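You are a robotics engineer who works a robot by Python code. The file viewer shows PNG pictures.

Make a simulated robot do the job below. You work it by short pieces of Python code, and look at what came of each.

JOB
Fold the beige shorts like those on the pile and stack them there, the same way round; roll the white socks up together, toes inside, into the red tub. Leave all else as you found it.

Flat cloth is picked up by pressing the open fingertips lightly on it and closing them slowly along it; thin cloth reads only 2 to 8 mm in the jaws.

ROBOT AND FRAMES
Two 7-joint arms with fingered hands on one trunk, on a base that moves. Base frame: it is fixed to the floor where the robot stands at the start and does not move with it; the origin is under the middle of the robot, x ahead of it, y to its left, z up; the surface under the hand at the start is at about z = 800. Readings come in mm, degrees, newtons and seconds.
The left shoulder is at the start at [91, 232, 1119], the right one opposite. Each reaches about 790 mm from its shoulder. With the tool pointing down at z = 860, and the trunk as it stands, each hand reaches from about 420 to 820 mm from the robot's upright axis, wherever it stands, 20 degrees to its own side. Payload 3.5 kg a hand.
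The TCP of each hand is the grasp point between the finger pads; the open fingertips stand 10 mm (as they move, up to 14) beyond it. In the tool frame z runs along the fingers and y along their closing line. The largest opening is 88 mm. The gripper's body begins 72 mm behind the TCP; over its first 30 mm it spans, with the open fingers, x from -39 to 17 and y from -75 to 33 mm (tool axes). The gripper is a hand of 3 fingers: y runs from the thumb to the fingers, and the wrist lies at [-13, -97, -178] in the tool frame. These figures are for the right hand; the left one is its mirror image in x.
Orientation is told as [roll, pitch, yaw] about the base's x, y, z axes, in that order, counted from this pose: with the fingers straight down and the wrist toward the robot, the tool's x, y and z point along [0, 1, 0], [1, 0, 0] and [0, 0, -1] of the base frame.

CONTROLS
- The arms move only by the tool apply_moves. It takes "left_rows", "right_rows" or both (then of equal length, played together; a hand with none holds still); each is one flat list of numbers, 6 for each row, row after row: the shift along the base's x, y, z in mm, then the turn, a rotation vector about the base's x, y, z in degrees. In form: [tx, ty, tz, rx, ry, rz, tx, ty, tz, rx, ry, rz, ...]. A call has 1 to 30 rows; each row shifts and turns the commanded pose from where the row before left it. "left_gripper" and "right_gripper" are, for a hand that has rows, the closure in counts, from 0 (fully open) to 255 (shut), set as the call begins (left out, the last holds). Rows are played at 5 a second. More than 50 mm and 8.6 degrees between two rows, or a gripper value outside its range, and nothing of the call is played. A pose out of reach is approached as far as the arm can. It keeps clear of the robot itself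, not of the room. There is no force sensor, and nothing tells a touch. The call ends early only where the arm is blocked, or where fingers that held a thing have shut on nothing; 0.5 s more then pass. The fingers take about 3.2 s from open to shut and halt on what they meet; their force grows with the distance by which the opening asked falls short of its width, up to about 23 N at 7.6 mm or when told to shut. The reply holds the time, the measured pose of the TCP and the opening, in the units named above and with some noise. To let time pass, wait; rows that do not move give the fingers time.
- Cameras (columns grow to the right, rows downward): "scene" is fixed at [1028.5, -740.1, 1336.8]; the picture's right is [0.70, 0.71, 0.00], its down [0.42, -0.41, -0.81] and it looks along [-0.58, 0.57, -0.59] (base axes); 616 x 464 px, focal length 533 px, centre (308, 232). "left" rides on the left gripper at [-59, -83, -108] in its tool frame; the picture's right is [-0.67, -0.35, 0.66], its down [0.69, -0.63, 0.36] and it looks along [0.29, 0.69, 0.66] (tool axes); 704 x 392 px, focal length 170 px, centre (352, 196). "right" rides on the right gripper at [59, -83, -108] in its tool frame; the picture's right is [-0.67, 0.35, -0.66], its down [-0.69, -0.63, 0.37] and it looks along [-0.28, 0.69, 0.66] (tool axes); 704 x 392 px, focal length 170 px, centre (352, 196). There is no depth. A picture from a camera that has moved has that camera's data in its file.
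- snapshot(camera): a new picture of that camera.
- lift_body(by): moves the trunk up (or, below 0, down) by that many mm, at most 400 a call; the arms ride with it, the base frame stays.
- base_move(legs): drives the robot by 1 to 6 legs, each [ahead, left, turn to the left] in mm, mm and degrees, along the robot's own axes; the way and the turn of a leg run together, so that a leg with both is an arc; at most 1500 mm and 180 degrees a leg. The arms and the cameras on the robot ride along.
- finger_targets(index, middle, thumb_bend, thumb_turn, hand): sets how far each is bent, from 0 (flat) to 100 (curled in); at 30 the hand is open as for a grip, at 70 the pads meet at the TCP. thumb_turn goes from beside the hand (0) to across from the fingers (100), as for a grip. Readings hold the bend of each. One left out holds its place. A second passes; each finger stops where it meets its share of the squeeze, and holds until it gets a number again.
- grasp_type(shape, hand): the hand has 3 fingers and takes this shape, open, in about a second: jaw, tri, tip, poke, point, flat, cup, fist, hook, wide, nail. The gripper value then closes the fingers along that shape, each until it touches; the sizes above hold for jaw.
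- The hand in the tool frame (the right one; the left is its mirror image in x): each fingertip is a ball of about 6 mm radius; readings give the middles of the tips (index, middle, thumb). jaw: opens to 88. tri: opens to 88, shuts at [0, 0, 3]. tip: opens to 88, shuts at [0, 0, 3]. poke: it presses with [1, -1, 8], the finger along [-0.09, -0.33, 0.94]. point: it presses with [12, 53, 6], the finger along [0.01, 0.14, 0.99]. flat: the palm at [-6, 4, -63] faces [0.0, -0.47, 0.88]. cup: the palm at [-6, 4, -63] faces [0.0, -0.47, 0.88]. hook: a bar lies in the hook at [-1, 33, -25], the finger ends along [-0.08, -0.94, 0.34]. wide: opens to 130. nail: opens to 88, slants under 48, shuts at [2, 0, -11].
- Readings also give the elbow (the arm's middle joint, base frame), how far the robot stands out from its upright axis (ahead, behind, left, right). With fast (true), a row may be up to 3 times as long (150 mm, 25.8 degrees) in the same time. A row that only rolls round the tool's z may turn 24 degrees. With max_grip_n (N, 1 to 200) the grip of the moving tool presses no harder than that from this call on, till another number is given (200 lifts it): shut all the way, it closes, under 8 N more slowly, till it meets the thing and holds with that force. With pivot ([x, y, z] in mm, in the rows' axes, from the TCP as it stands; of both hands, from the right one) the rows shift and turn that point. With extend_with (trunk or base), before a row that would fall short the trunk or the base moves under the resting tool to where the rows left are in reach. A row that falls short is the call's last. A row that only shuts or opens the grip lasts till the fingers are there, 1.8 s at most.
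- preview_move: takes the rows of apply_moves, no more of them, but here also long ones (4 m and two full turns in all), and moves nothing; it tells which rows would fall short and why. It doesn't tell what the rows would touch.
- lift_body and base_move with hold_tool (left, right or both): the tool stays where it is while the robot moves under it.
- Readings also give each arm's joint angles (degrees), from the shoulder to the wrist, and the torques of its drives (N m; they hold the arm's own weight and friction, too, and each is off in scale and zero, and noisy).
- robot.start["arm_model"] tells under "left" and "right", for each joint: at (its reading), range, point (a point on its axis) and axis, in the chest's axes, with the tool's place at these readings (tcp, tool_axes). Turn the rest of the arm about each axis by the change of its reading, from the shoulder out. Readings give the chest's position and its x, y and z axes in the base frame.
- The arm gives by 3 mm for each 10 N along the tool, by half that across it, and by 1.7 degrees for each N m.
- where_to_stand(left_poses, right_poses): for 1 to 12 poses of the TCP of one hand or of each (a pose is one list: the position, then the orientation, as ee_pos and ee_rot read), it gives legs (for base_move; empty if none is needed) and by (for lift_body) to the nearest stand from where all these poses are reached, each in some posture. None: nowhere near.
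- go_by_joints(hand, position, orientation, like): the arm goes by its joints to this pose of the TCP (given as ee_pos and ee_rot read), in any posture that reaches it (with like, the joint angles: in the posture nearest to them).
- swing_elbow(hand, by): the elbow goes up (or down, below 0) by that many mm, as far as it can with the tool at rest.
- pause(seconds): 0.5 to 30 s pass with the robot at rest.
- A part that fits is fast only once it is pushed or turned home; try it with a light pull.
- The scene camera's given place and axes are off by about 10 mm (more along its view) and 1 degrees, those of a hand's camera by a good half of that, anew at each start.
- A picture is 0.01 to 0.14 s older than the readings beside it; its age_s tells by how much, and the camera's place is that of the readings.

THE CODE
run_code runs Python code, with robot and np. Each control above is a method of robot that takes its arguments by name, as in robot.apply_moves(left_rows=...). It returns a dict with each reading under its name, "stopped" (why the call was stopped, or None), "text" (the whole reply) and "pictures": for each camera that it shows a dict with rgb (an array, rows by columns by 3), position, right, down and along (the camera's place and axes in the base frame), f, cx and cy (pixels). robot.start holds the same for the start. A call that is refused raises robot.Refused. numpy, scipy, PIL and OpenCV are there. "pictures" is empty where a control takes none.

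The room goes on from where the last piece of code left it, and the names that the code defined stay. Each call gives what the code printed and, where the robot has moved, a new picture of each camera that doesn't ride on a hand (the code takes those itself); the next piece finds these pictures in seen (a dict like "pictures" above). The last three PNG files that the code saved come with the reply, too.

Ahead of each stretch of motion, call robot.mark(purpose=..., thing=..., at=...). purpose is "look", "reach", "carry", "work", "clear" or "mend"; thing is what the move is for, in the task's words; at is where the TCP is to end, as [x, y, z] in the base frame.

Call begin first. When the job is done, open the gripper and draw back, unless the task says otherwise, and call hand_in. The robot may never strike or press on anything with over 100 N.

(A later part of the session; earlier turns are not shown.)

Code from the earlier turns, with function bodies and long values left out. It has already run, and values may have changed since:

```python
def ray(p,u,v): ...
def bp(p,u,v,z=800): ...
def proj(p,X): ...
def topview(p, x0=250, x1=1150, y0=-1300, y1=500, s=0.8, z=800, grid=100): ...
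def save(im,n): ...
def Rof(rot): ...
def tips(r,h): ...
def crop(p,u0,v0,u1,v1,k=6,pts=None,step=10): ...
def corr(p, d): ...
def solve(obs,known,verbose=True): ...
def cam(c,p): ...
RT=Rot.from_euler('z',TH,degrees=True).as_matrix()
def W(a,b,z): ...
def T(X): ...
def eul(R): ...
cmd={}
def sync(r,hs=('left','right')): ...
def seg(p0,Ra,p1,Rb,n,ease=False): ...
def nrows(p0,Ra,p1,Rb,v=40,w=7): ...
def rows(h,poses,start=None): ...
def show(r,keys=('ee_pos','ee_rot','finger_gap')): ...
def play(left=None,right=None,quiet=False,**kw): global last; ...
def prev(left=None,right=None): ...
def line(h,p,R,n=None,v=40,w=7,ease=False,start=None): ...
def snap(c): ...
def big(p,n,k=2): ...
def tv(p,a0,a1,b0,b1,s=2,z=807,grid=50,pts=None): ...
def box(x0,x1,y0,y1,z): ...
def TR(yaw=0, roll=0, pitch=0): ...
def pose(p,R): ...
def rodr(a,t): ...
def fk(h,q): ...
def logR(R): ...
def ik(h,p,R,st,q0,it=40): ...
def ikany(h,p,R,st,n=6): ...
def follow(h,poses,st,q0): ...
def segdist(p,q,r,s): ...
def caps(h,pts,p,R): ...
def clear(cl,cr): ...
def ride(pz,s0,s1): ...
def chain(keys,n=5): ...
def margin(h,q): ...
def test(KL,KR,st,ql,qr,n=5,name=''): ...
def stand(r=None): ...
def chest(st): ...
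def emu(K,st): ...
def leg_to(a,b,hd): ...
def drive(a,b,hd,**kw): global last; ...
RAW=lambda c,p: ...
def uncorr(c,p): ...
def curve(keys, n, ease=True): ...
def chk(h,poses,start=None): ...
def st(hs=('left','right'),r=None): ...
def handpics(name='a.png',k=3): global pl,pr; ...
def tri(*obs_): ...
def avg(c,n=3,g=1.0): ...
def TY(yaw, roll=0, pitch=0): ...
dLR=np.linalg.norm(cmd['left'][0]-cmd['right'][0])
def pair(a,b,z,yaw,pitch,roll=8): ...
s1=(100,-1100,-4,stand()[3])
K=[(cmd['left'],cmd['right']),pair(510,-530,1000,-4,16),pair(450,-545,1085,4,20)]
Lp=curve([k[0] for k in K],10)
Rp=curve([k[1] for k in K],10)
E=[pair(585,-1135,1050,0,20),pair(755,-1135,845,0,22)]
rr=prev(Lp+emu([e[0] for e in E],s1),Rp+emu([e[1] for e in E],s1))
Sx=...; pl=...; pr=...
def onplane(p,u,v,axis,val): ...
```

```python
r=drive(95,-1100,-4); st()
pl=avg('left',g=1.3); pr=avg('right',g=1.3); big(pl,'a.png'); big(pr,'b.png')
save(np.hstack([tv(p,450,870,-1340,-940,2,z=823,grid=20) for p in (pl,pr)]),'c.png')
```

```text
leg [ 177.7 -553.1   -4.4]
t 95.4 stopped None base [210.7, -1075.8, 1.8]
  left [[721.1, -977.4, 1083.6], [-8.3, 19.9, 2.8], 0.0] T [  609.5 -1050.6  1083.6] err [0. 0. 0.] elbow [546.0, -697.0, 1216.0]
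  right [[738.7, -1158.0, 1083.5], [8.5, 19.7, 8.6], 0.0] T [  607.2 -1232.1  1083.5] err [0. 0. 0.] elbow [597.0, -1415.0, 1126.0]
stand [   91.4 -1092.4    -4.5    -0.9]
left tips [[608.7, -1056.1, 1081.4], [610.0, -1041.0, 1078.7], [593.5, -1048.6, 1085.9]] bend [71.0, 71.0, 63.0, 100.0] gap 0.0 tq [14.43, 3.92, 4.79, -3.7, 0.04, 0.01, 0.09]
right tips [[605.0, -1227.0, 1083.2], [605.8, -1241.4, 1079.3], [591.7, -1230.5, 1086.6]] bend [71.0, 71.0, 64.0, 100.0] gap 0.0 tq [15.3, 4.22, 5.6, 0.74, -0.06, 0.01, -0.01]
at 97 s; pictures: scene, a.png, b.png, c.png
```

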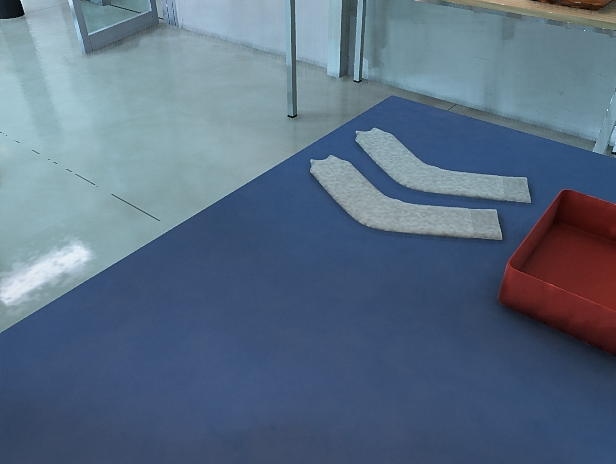

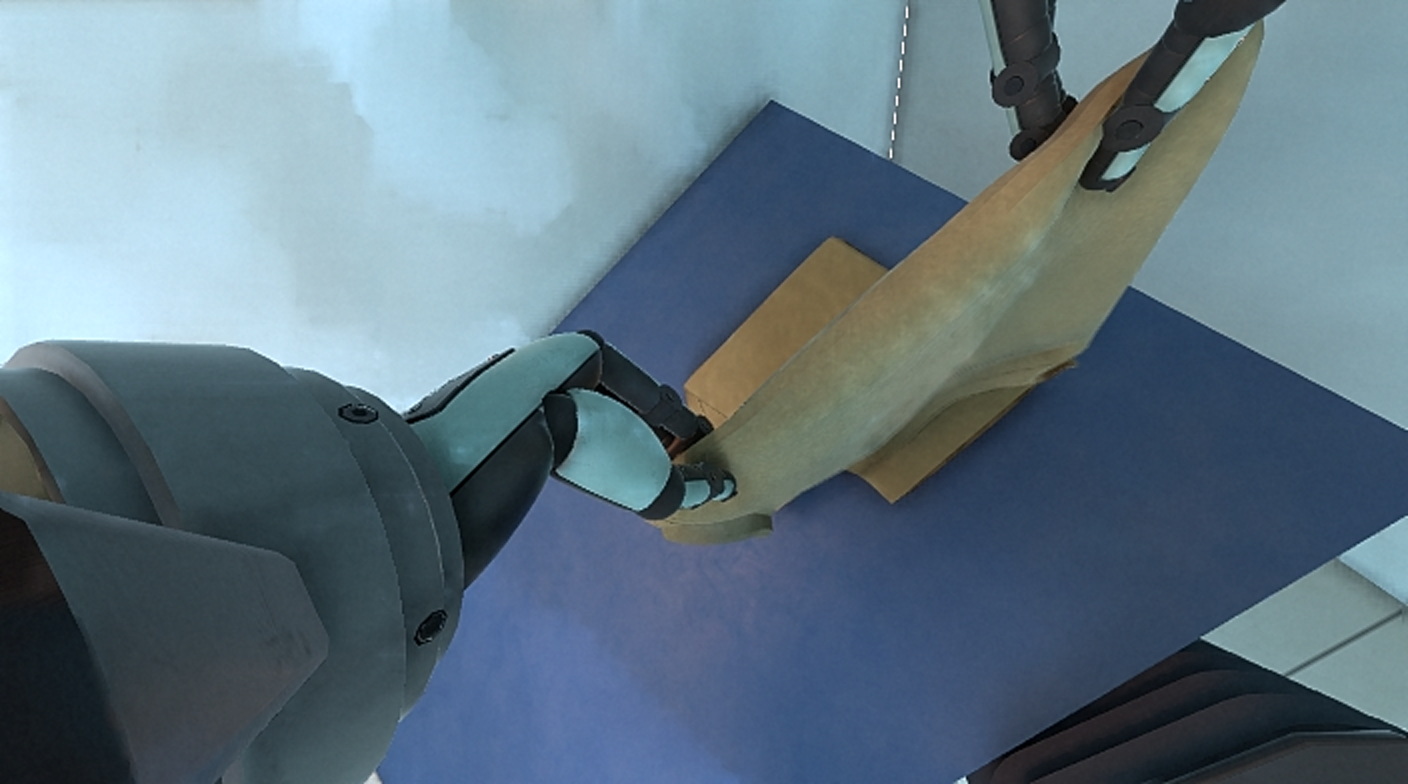

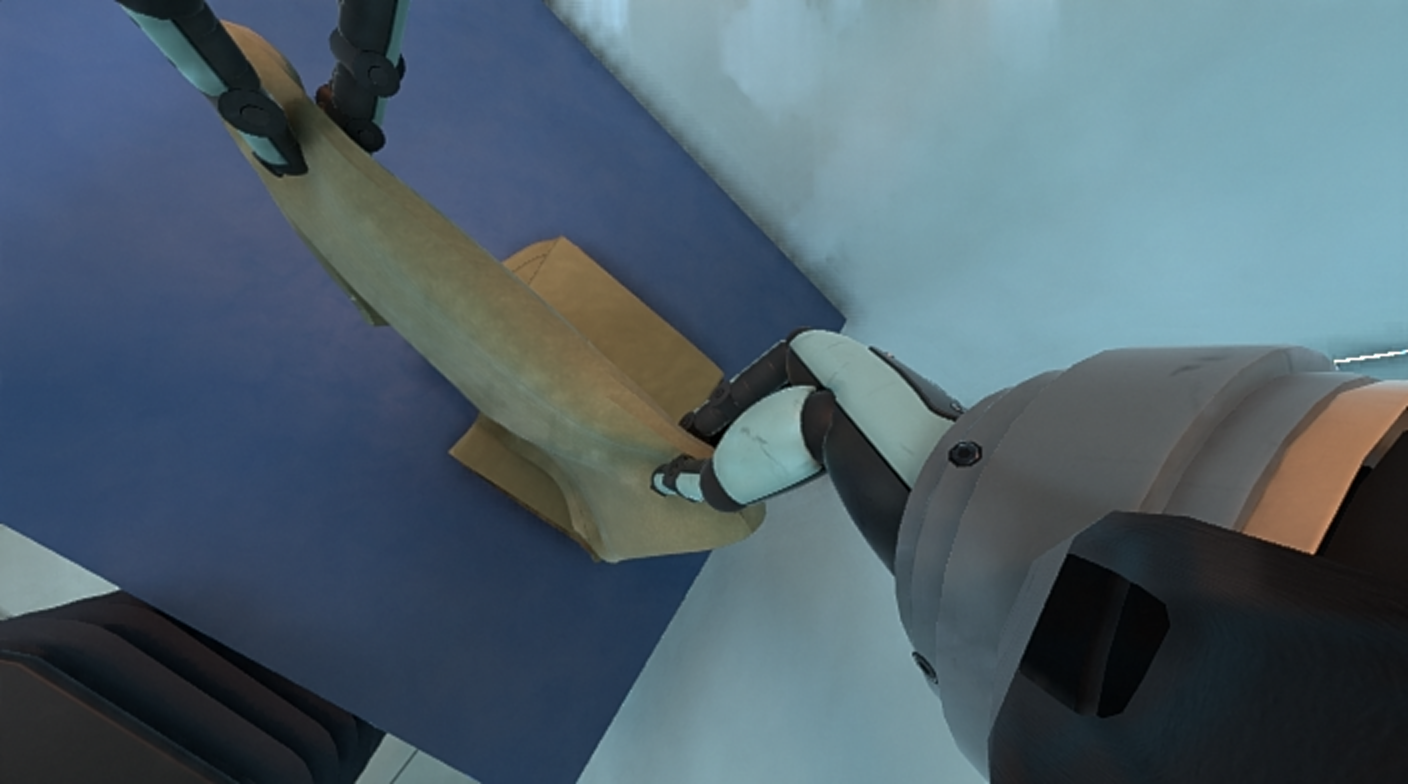

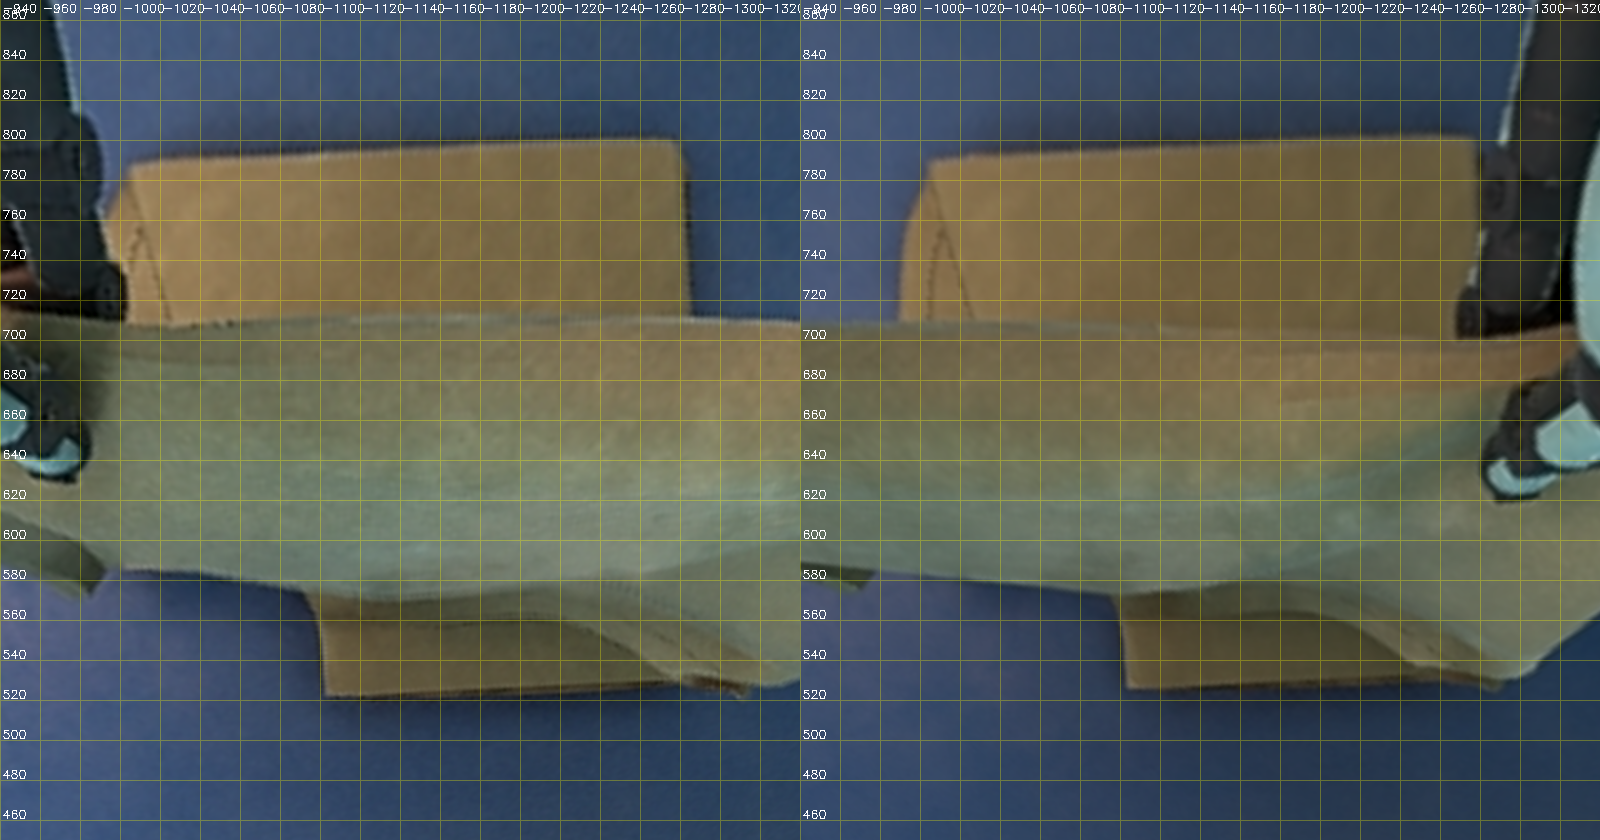

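```python
from scipy.interpolate import CubicSpline
def spl(keys,n):
    Kk=np.array(keys,float); d=np.r_[0,np.cumsum(np.linalg.norm(np.diff(Kk[:,:3],axis=0),axis=1))]
    cs=CubicSpline(d,Kk,bc_type='natural'); t=np.arange(1,n+1)/n; t=.6*t+.4*(t*t*(3-2*t))
    return cs(t*d[-1])
c0=T((cmd['left'][0]+cmd['right'][0])/2)
Kk=spl([[*c0,-0.7,20],[535,-1137,1045,0,22],[520,-1135,995,0,24],[600,-1135,968,0,25],[690,-1135,935,1,24],[735,-1135,890,1,22]],18)
print(Kk.round(0))
PP=[pair(*k) for k in Kk]; Lp=[p[0] for p in PP]; Rp=[p[1] for p in PP]
e=pair(760,-1135,848,1,20)
print(chk('left',Lp),chk('right',Rp)); rr=prev(Lp+[e[0]],Rp+[e[1]])
if 'every row is in reach' in rr['text']:
    r=play(Lp,Rp); pl=avg('left',g=1.3); pr=avg('right',g=1.3); big(pl,'a.png'); big(pr,'b.png')
    save(np.hstack([tv(p,450,870,-1340,-940,2,z=835,grid=20) for p in (pl,pr)]),'c.png')
```

```text
[[  594. -1141.  1080.    -1.    20.]
 [  578. -1140.  1075.    -0.    21.]
 [  561. -1139.  1067.    -0.    21.]
 [  544. -1138.  1055.    -0.    22.]
 [  529. -1137.  1037.     0.    22.]
 [  520. -1136.  1013.     0.    23.]
 [  521. -1135.   992.    -0.    24.]
 [  538. -1135.   979.    -0.    25.]
 [  564. -1135.   972.    -0.    25.]
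 [  594. -1135.   969.    -0.    25.]
 [  622. -1135.   964.     0.    25.]
 [  647. -1135.   958.     0.    25.]
 [  667. -1135.   949.     1.    25.]
 [  685. -1135.   938.     1.    24.]
 [  701. -1135.   926.     1.    24.]
 [  714. -1135.   913.     1.    23.]
 [  725. -1135.   901.     1.    22.]
 [  735. -1135.   890.     1.    22.]]
(18, np.float64(30.4), np.float64(0.9)) (18, np.float64(30.6), np.float64(0.9))
every row is in reach
left fingertips at the last pose, as now bent (base frame): [[868.0, -959.0, 846.0], [867.0, -944.0, 844.0], [852.0, -954.0, 851.0]]
right fingertips at the last pose, as now bent (base frame): [[889.0, -1130.0, 847.0], [891.0, -1145.0, 844.0], [875.0, -1136.0, 851.0]]
t 101.3 stopped None base [210.7, -1075.7, 1.8]
  left [[842.9, -956.6, 889.8], [-8.4, 21.9, 4.2], 0.0] T [  732.8 -1043.3   889.8] err [-0.6  0.5 -0.2] elbow [584.0, -743.0, 1091.0]
  right [[866.4, -1136.6, 890.2], [8.5, 22.0, 10.8], 0.0] T [  736.4 -1224.8   890.2] err [-0.3  1.3  0.2] elbow [603.0, -1318.0, 1020.0]
at 101 s; pictures: scene, a.png, b.png, c.png
```

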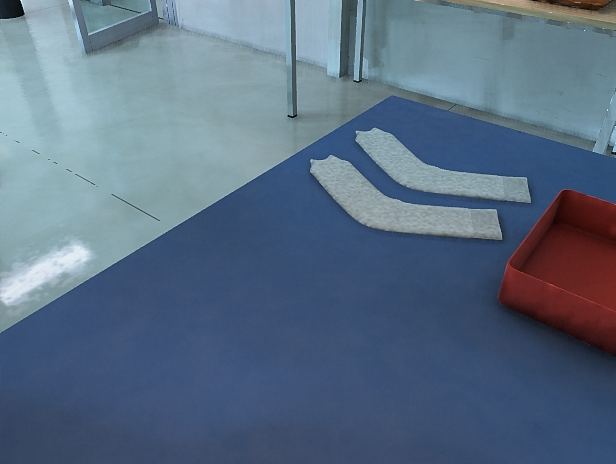

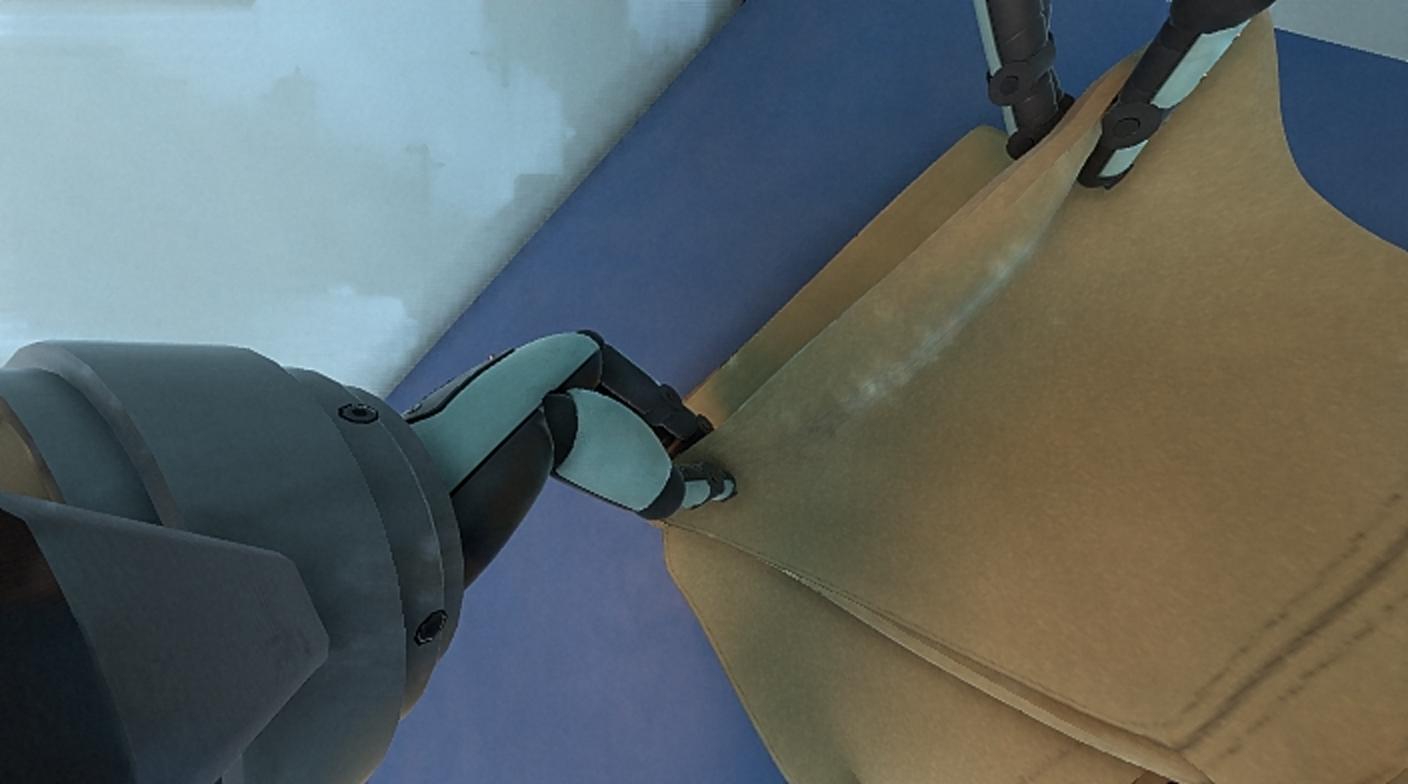

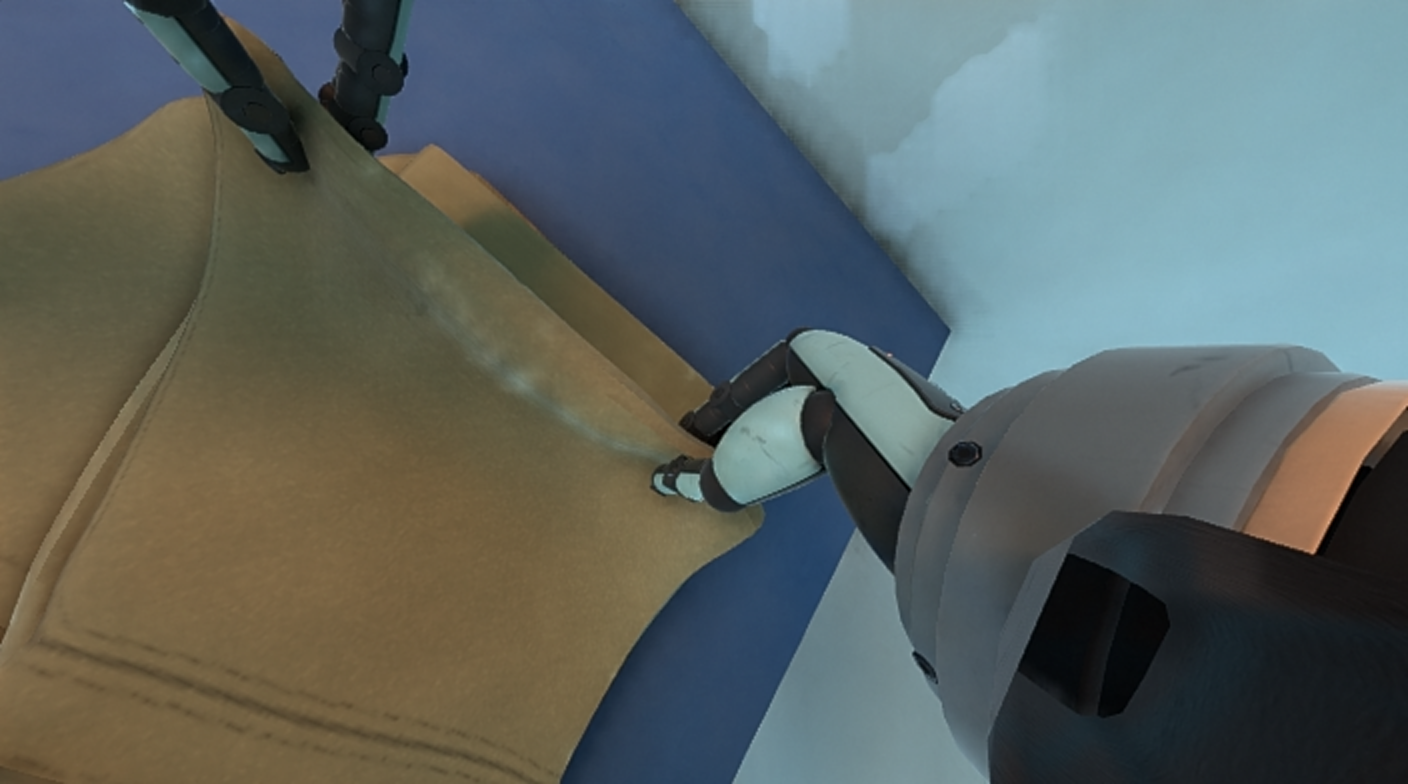

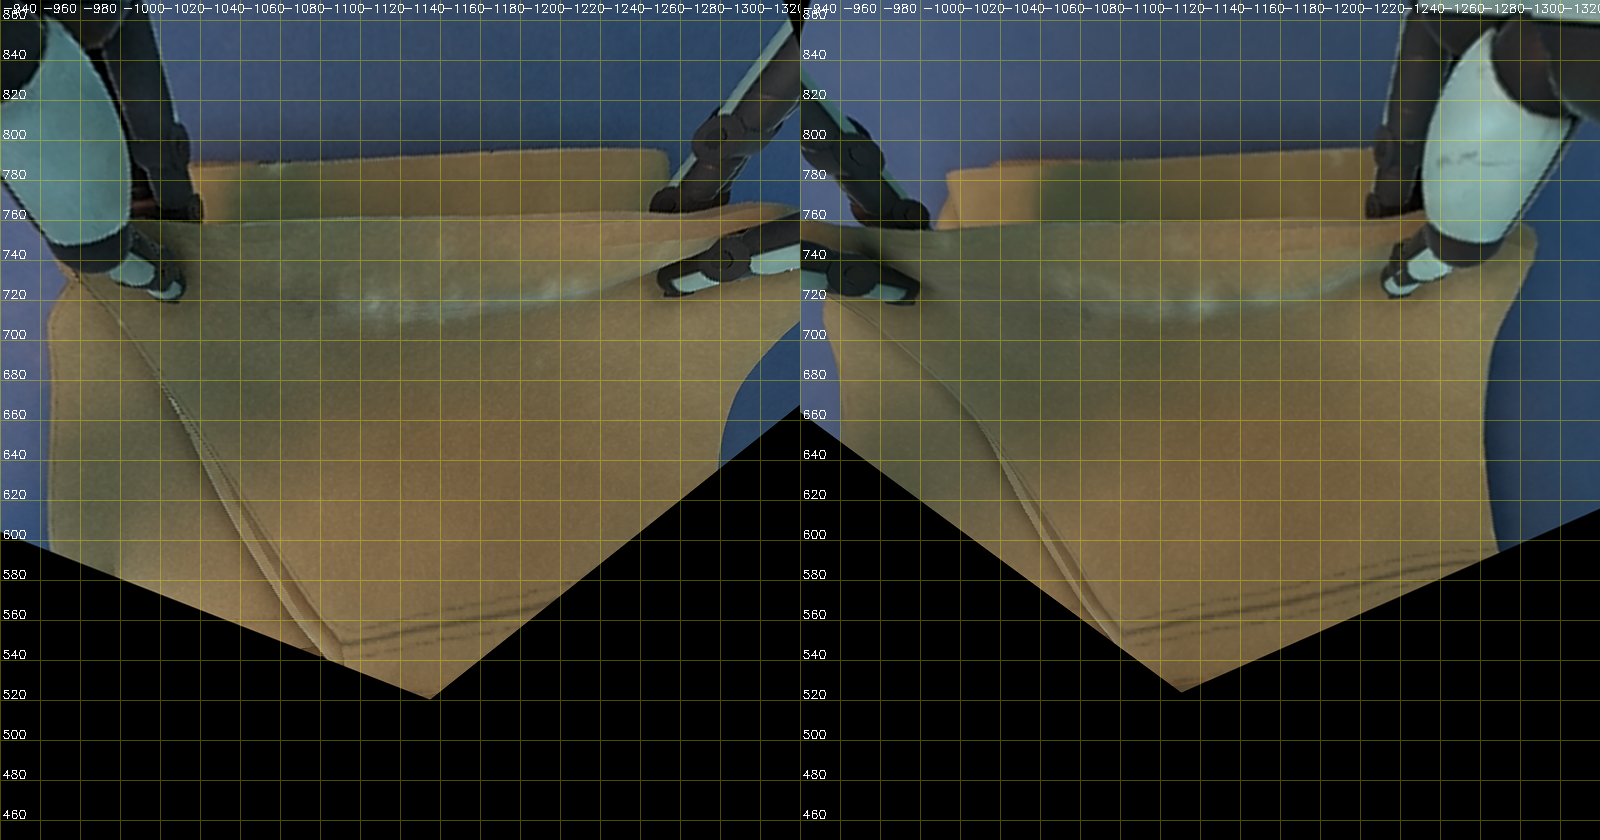

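```python
def pairpath(keys,n):
    K=[(cmd['left'],cmd['right'])]+[pair(*k) for k in keys]
    return curve([k[0] for k in K],n),curve([k[1] for k in K],n)
Lp,Rp=pairpath([(755,-1140,865,0.5,20),(763,-1141,843,0.5,17)],5)
r=play(Lp,Rp); st()
robot.mark(purpose='clear',thing='let go of the folded beige shorts on the pile',at=[float(x) for x in W(700,-1050,1020)])
Lp,Rp=pairpath([(778,-1141,845,0.5,12)],7); rr=prev(Lp,Rp)
if 'every row is in reach' in rr['text']:
    r=play(Lp,Rp,left_gripper=125,right_gripper=125); st(); pl=avg('left',g=1.3); pr=avg('right',g=1.3); big(pl,'a.png'); big(pr,'b.png')
```

```text
t 102.8 stopped None base [210.6, -1075.7, 1.8]
  left [[871.4, -959.3, 847.7], [-8.1, 17.0, 4.2], 0.0] T [  760.9 -1049.1   847.7] err [-1.4  0.6  4.7] elbow [588.0, -765.0, 1065.0]
  right [[893.7, -1139.9, 848.1], [8.6, 17.0, 9.4], 0.0] T [  763.2 -1231.1   848.1] err [-0.7  0.9  5.1] elbow [600.0, -1309.0, 1012.0]
left tips [[761.3, -1054.5, 845.1], [761.4, -1039.5, 842.8], [745.0, -1048.8, 849.9]] bend [71.0, 71.0, 63.0, 100.0] gap 0.0 tq [12.1, 4.21, 1.1, -2.5, -0.18, -0.15, 0.03]
right tips [[762.7, -1225.0, 846.3], [763.2, -1240.4, 841.9], [747.5, -1230.2, 848.4]] bend [71.0, 71.0, 64.0, 100.0] gap 0.0 tq [11.31, 3.29, 1.37, 1.93, -0.43, -0.17, -0.07]
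every row is in reach
left fingertips at the last pose, as now bent (base frame): [[888.0, -963.0, 843.0], [887.0, -948.0, 841.0], [871.0, -959.0, 846.0]]
right fingertips at the last pose, as now bent (base frame): [[908.0, -1133.0, 843.0], [910.0, -1148.0, 839.0], [893.0, -1140.0, 846.0]]
t 105.1 stopped None base [210.7, -1075.7, 1.8]
  left [[887.0, -957.5, 845.0], [-8.1, 12.2, 5.0], 44.9] T [  776.6 -1049.1   845. ] err [-0.7  0.8  0. ] elbow [587.0, -762.0, 1063.0]
  right [[909.4, -1138.6, 845.6], [8.2, 11.8, 8.3], 45.4] T [  779.  -1231.5   845.6] err [0.1 0.6 0.6] elbow [598.0, -1315.0, 1005.0]
left tips [[803.2, -1054.3, 837.0], [804.5, -1041.4, 835.0], [748.1, -1048.8, 848.9]] bend [50.0, 49.0, 50.0, 100.0] gap 44.9 tq [16.61, 4.02, 3.67, -2.18, 0.04, 0.19, 0.06]
right tips [[806.8, -1224.7, 837.2], [807.3, -1239.5, 835.4], [749.2, -1231.8, 848.3]] bend [50.0, 49.0, 51.0, 100.0] gap 45.4 tq [16.88, 3.23, 3.2, 3.42, 0.04, 0.31, -0.05]
at 105 s; pictures: scene, a.png, b.png
```

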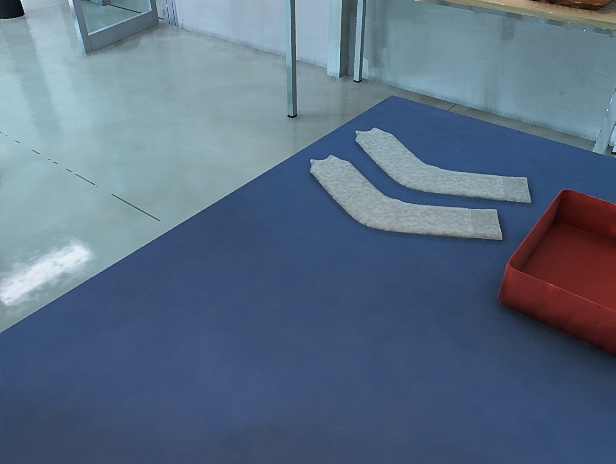

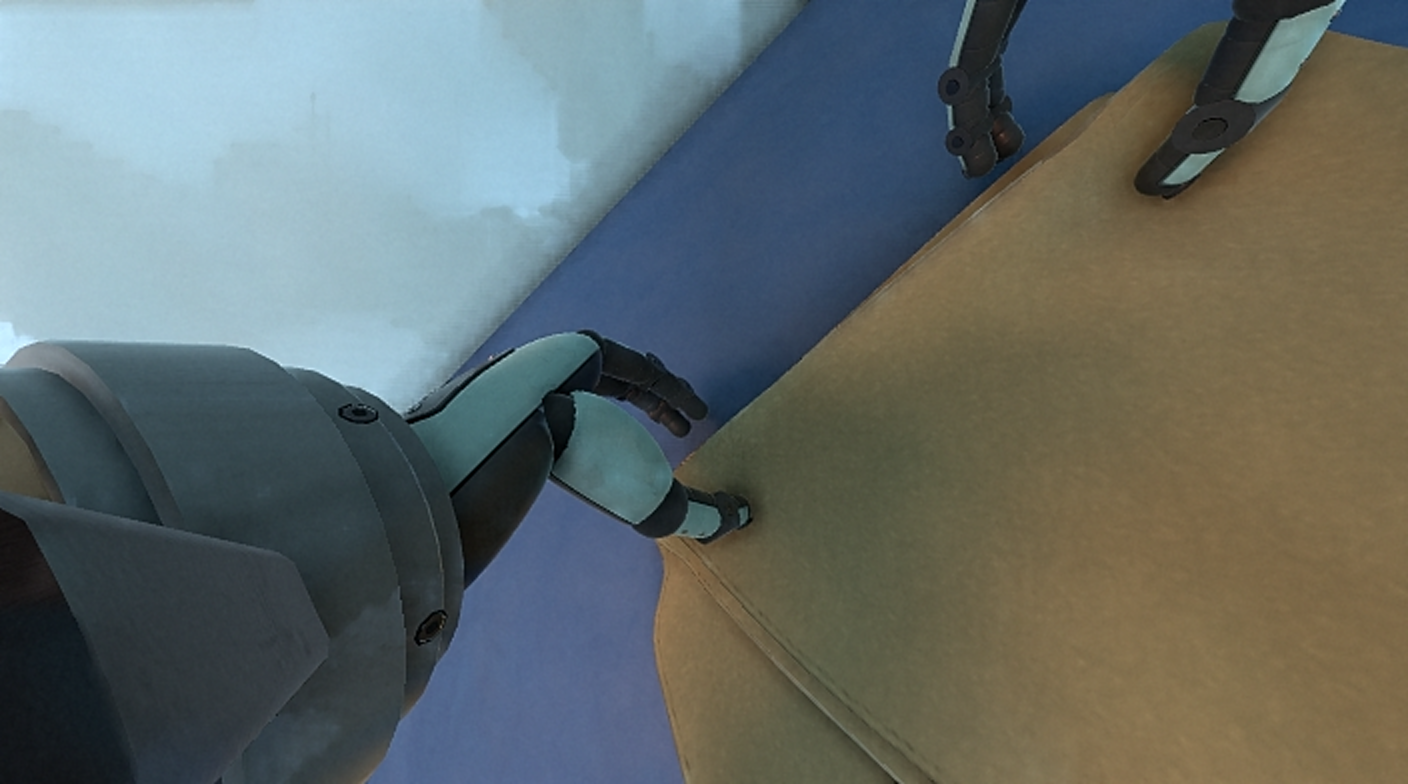

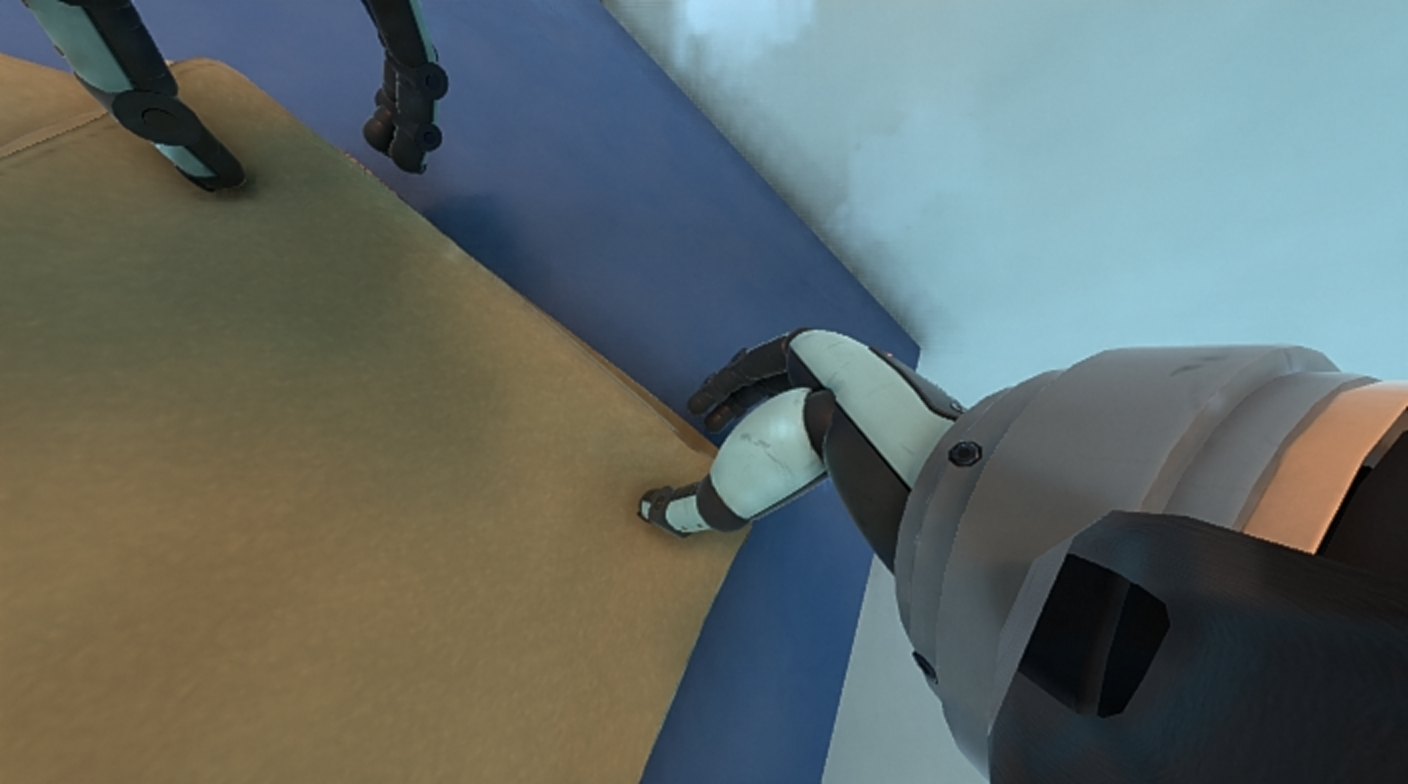

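```python
Lp=curve([cmd['left'],(W(778,-1045,930),TY(0,-6,10)),(W(600,-985,1010),TY(-4,0,5))],9)
Rp=curve([cmd['right'],(W(780,-1235,930),TY(0,6,10)),(W(580,-1290,1010),TY(-4,0,5))],9)
rr=prev(Lp,Rp)
if 'every row is in reach' in rr['text']:
    r=play(Lp,Rp); pl=avg('left',g=1.3); pr=avg('right',g=1.3); big(pl,'a.png'); big(pr,'b.png')
    save(np.hstack([tv(p,450,870,-1340,-940,2,z=840,grid=20) for p in (pl,pr)]),'c.png')
```

```text
every row is in reach
left fingertips at the last pose, as now bent (base frame): [[732.0, -916.0, 1005.0], [732.0, -902.0, 1005.0], [675.0, -913.0, 1011.0]]
right fingertips at the last pose, as now bent (base frame): [[746.0, -1212.0, 1005.0], [747.0, -1226.0, 1005.0], [689.0, -1220.0, 1010.0]]
t 108.1 stopped None base [210.7, -1075.7, 1.8]
  left [[703.7, -912.8, 1011.2], [-0.1, 5.0, 2.5], 44.6] T [ 599.3 -984.5 1011.2] err [-0.8  0.4  1.2] elbow [512.0, -637.0, 1182.0]
  right [[717.3, -1218.6, 1010.8], [-0.1, 4.9, 2.3], 44.6] T [  579.2 -1290.   1010.8] err [-0.8 -0.   0.8] elbow [561.0, -1478.0, 1063.0]
at 108 s; pictures: scene, a.png, b.png, c.png
```

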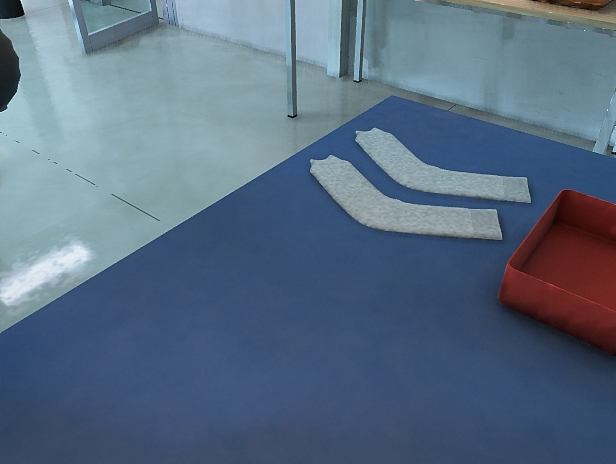

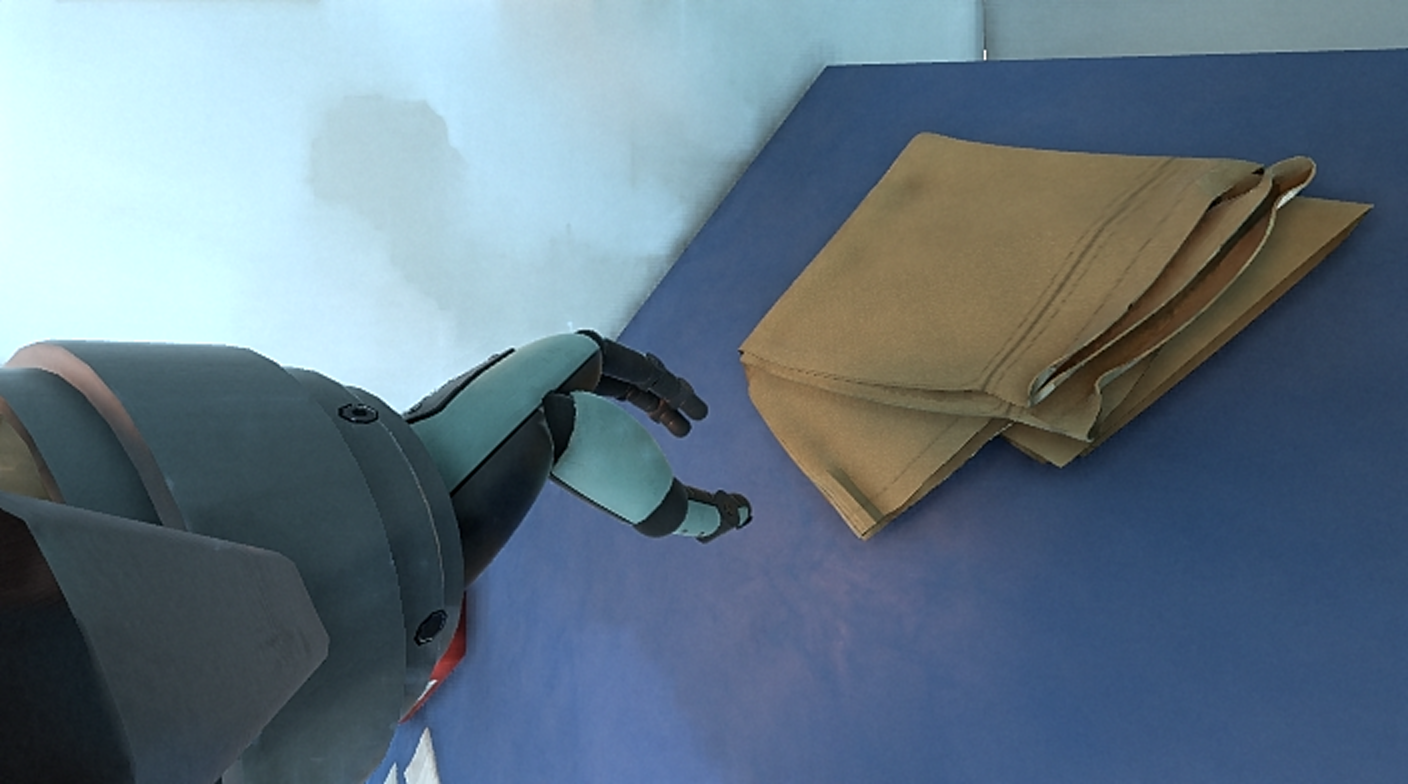

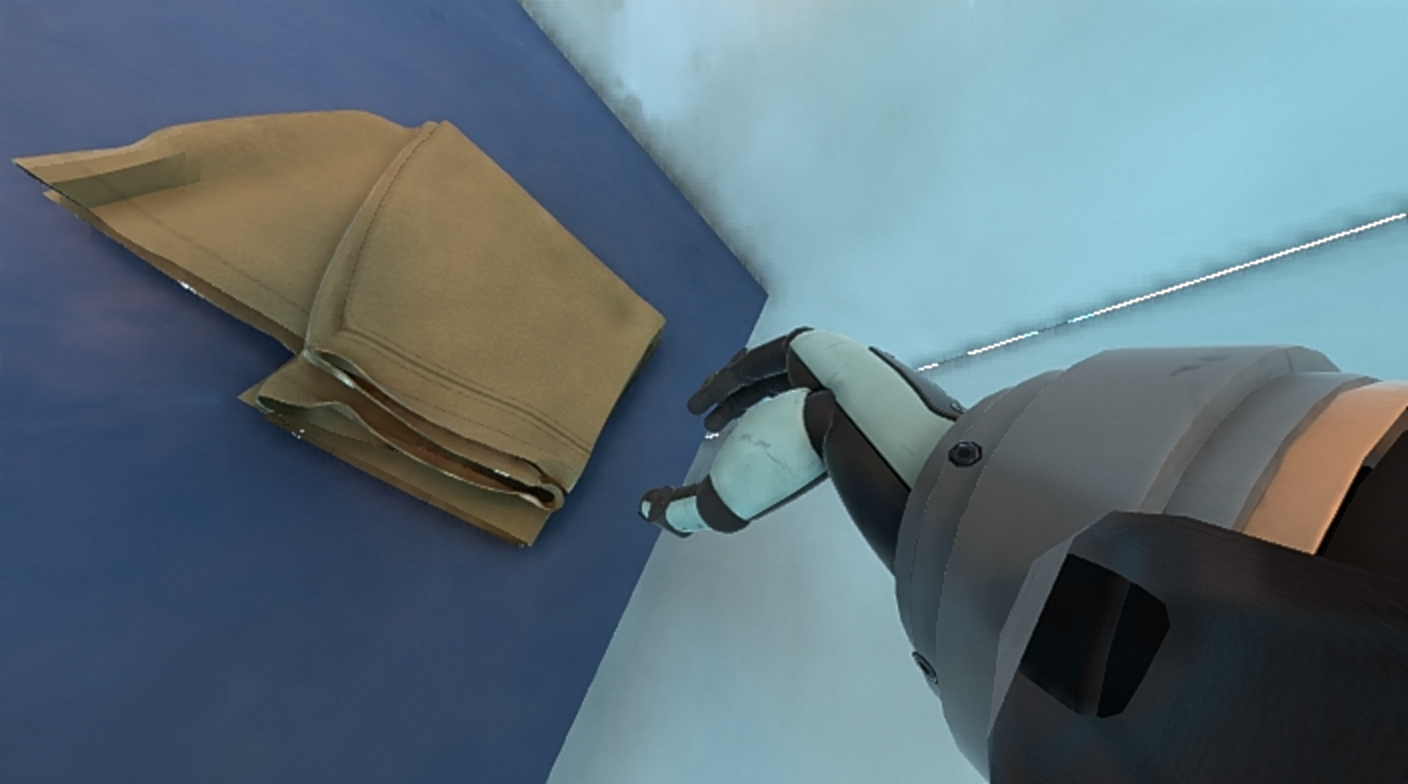

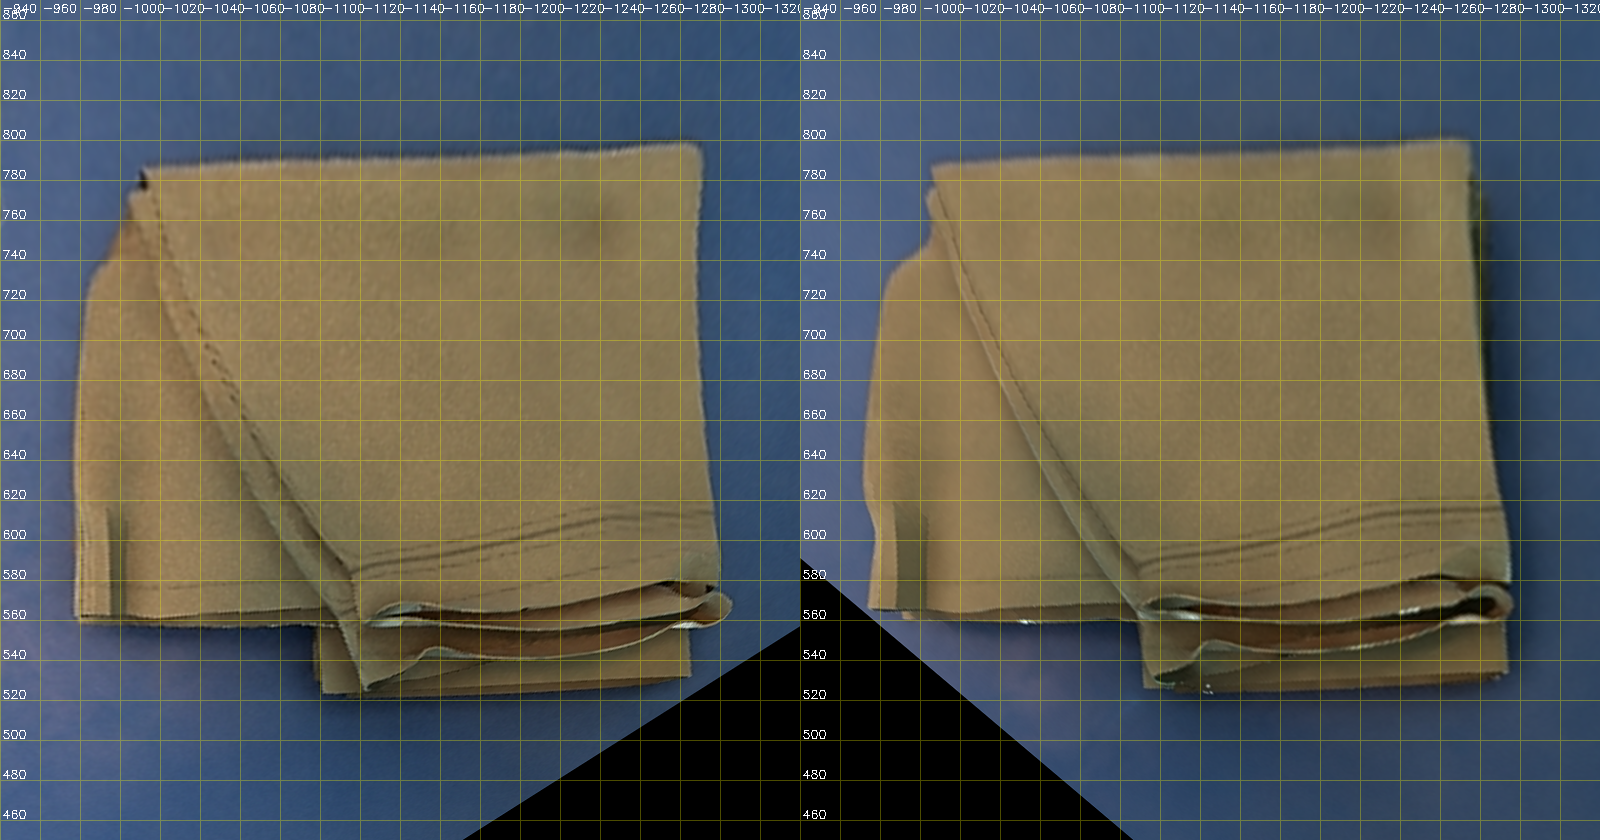

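```python
save(crop(pl,480,60,700,250,6),'a.png'); save(crop(pr,105,150,305,290,7),'b.png')
```

```text
at 108 s; pictures: a.png, b.png
```

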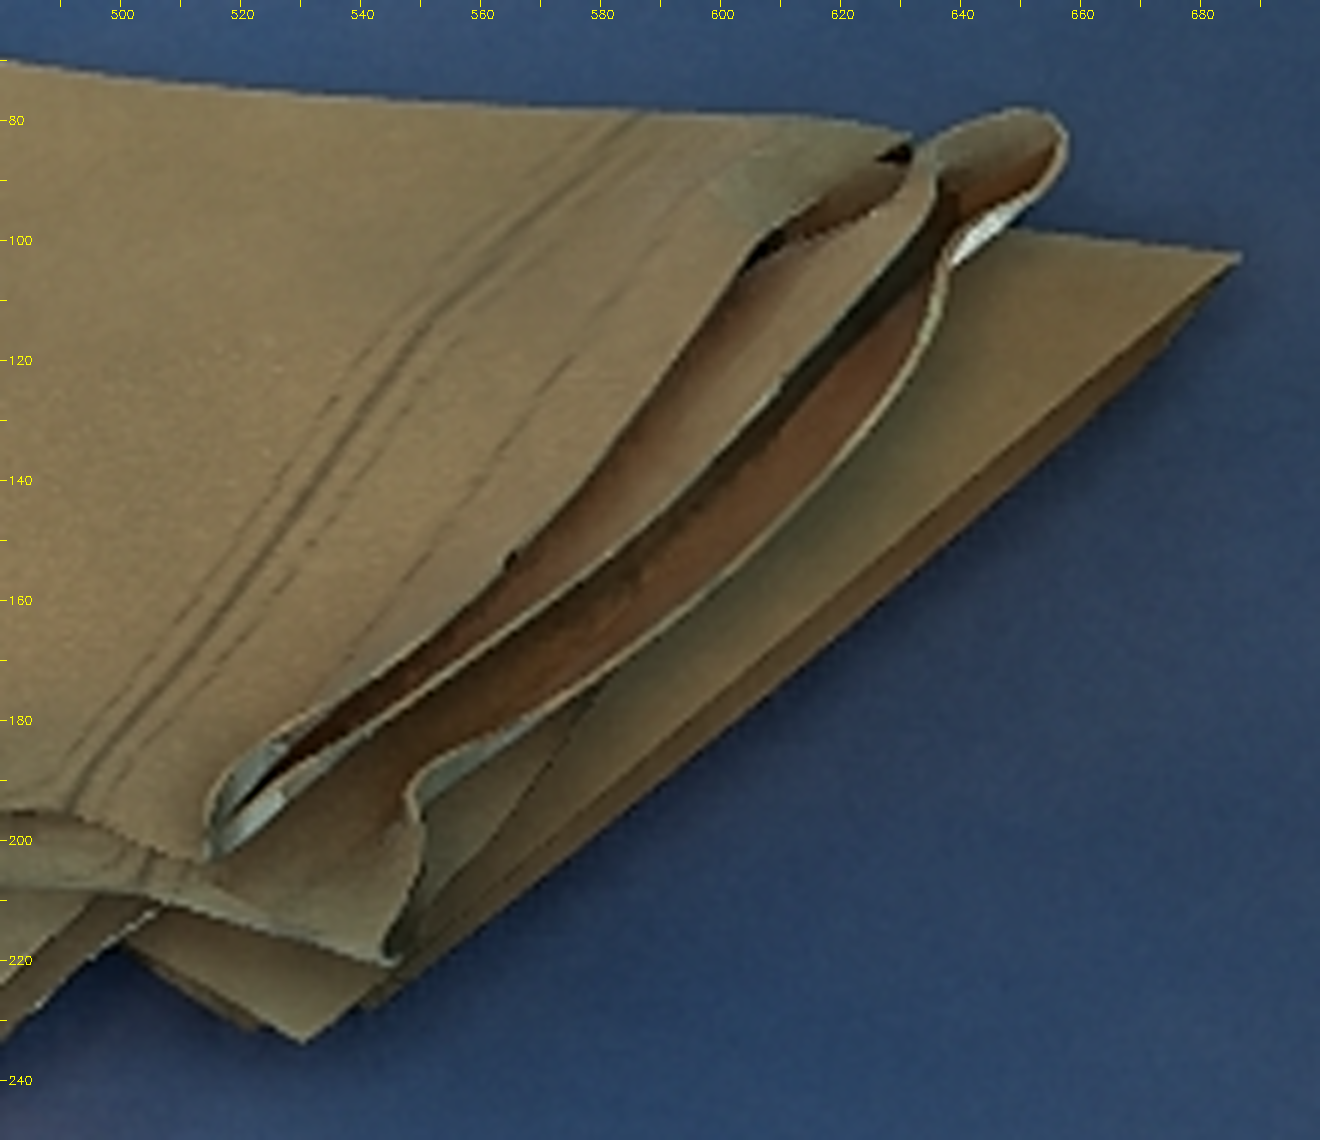

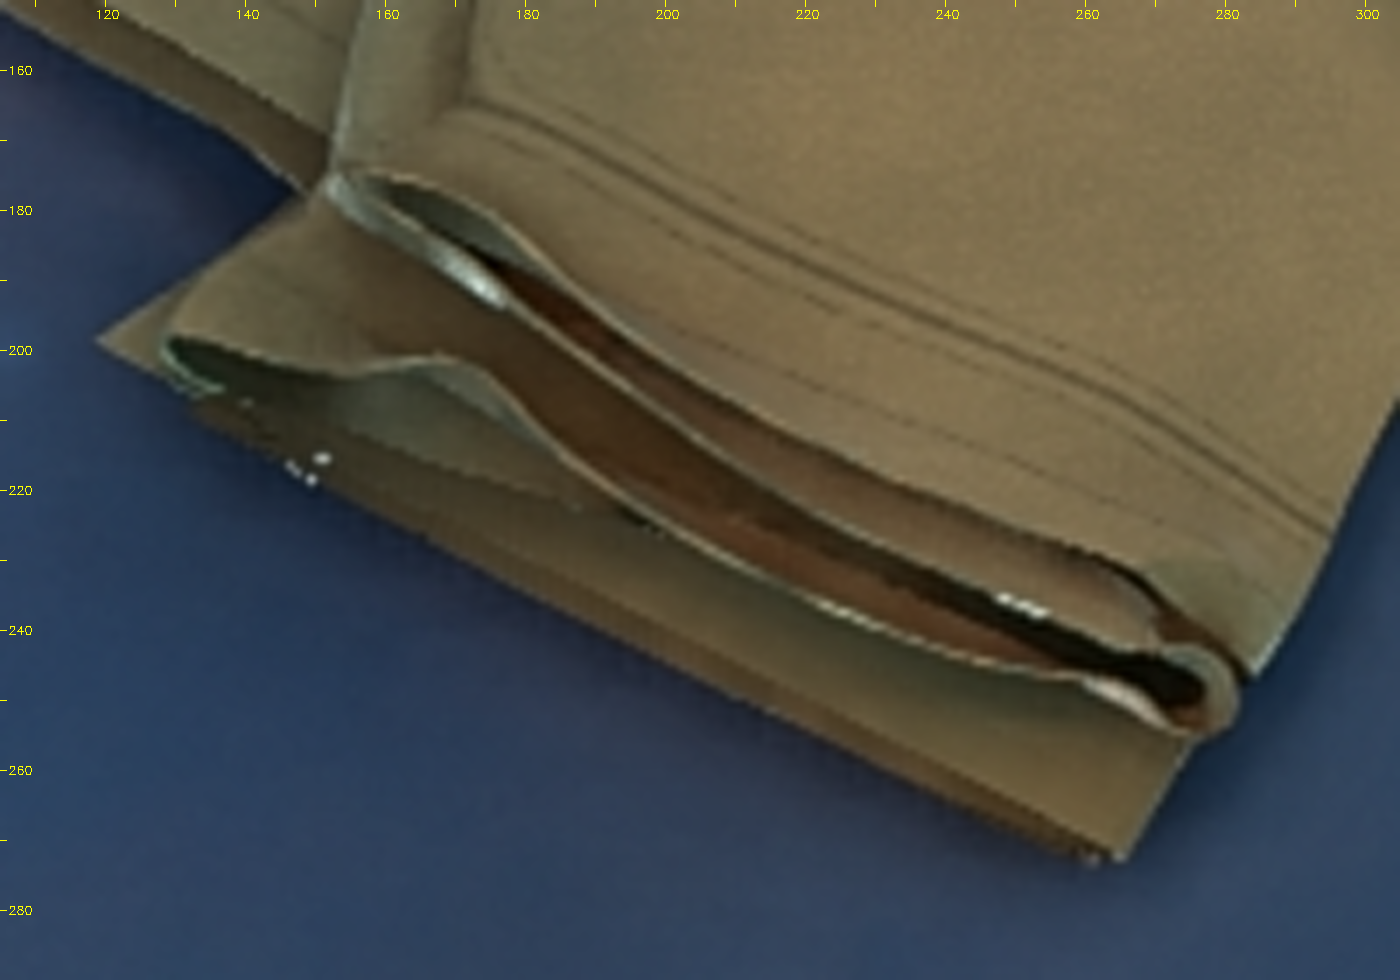

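```python
for n,a,b in [('pile NL',(530.5,233.5),(118.5,198.5)),('pile NR',(687,103),(265.5,273)),('inner L',(545,220),(128,199.5)),('outer L',(514.5,202.5),(152,176)),
              ('outer R',(632,84),(284,246.5)),('loop R',(658,83),(279,254)),('dark',(607,102),(264,231)),('seam L',(491,195),(172,164.5)),('seam R',(586,79),(294.5,226)),
              ('hem L',(432,270),(23,98)),('crease L',(370,175),(222,61)),('crease R',(462,66),(331,160))]:
    print(n,tri((pl,*a),(pr,*b)))
```

```text
pile NL (array([  525.5, -1105.2,   823.3]), [[-1.3, -1.0], [-1.7, 0.9]])
pile NR (array([  533.6, -1297.4,   825.3]), [[-2.0, -0.5], [-0.6, 0.8]])
inner L (array([  527. , -1121. ,   849.8]), [[-1.8, -1.2], [-2.0, 1.1]])
outer L (array([  557.5, -1117.6,   860.5]), [[-1.2, -0.8], [-1.3, 0.8]])
outer R (array([  575.9, -1293.3,   844.9]), [[-1.4, -0.5], [-0.5, 0.6]])
loop R (array([  560.6, -1291.8,   851.9]), [[-2.7, -0.8], [-1.0, 1.2]])
dark (array([  573.6, -1251.7,   867.1]), [[-1.1, -0.4], [-0.5, 0.5]])
seam L (array([  583.2, -1113.3,   849.1]), [[-0.8, -0.6], [-0.9, 0.5]])
seam R (array([  611.1, -1286.8,   851.5]), [[-0.6, -0.3], [-0.3, 0.3]])
hem L (array([ 563.5, -974.2,  816.2]), [[-0.5, -0.6], [-1.4, 0.3]])
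crease L (array([  775. , -1013.4,   848.7]), [[0.0, 0.0], [0.0, -0.1]])
crease R (array([  764.5, -1265.6,   871. ]), [[-0.1, -0.1], [-0.1, 0.1]])
at 108 s; pictures: none, as the robot has not moved
```

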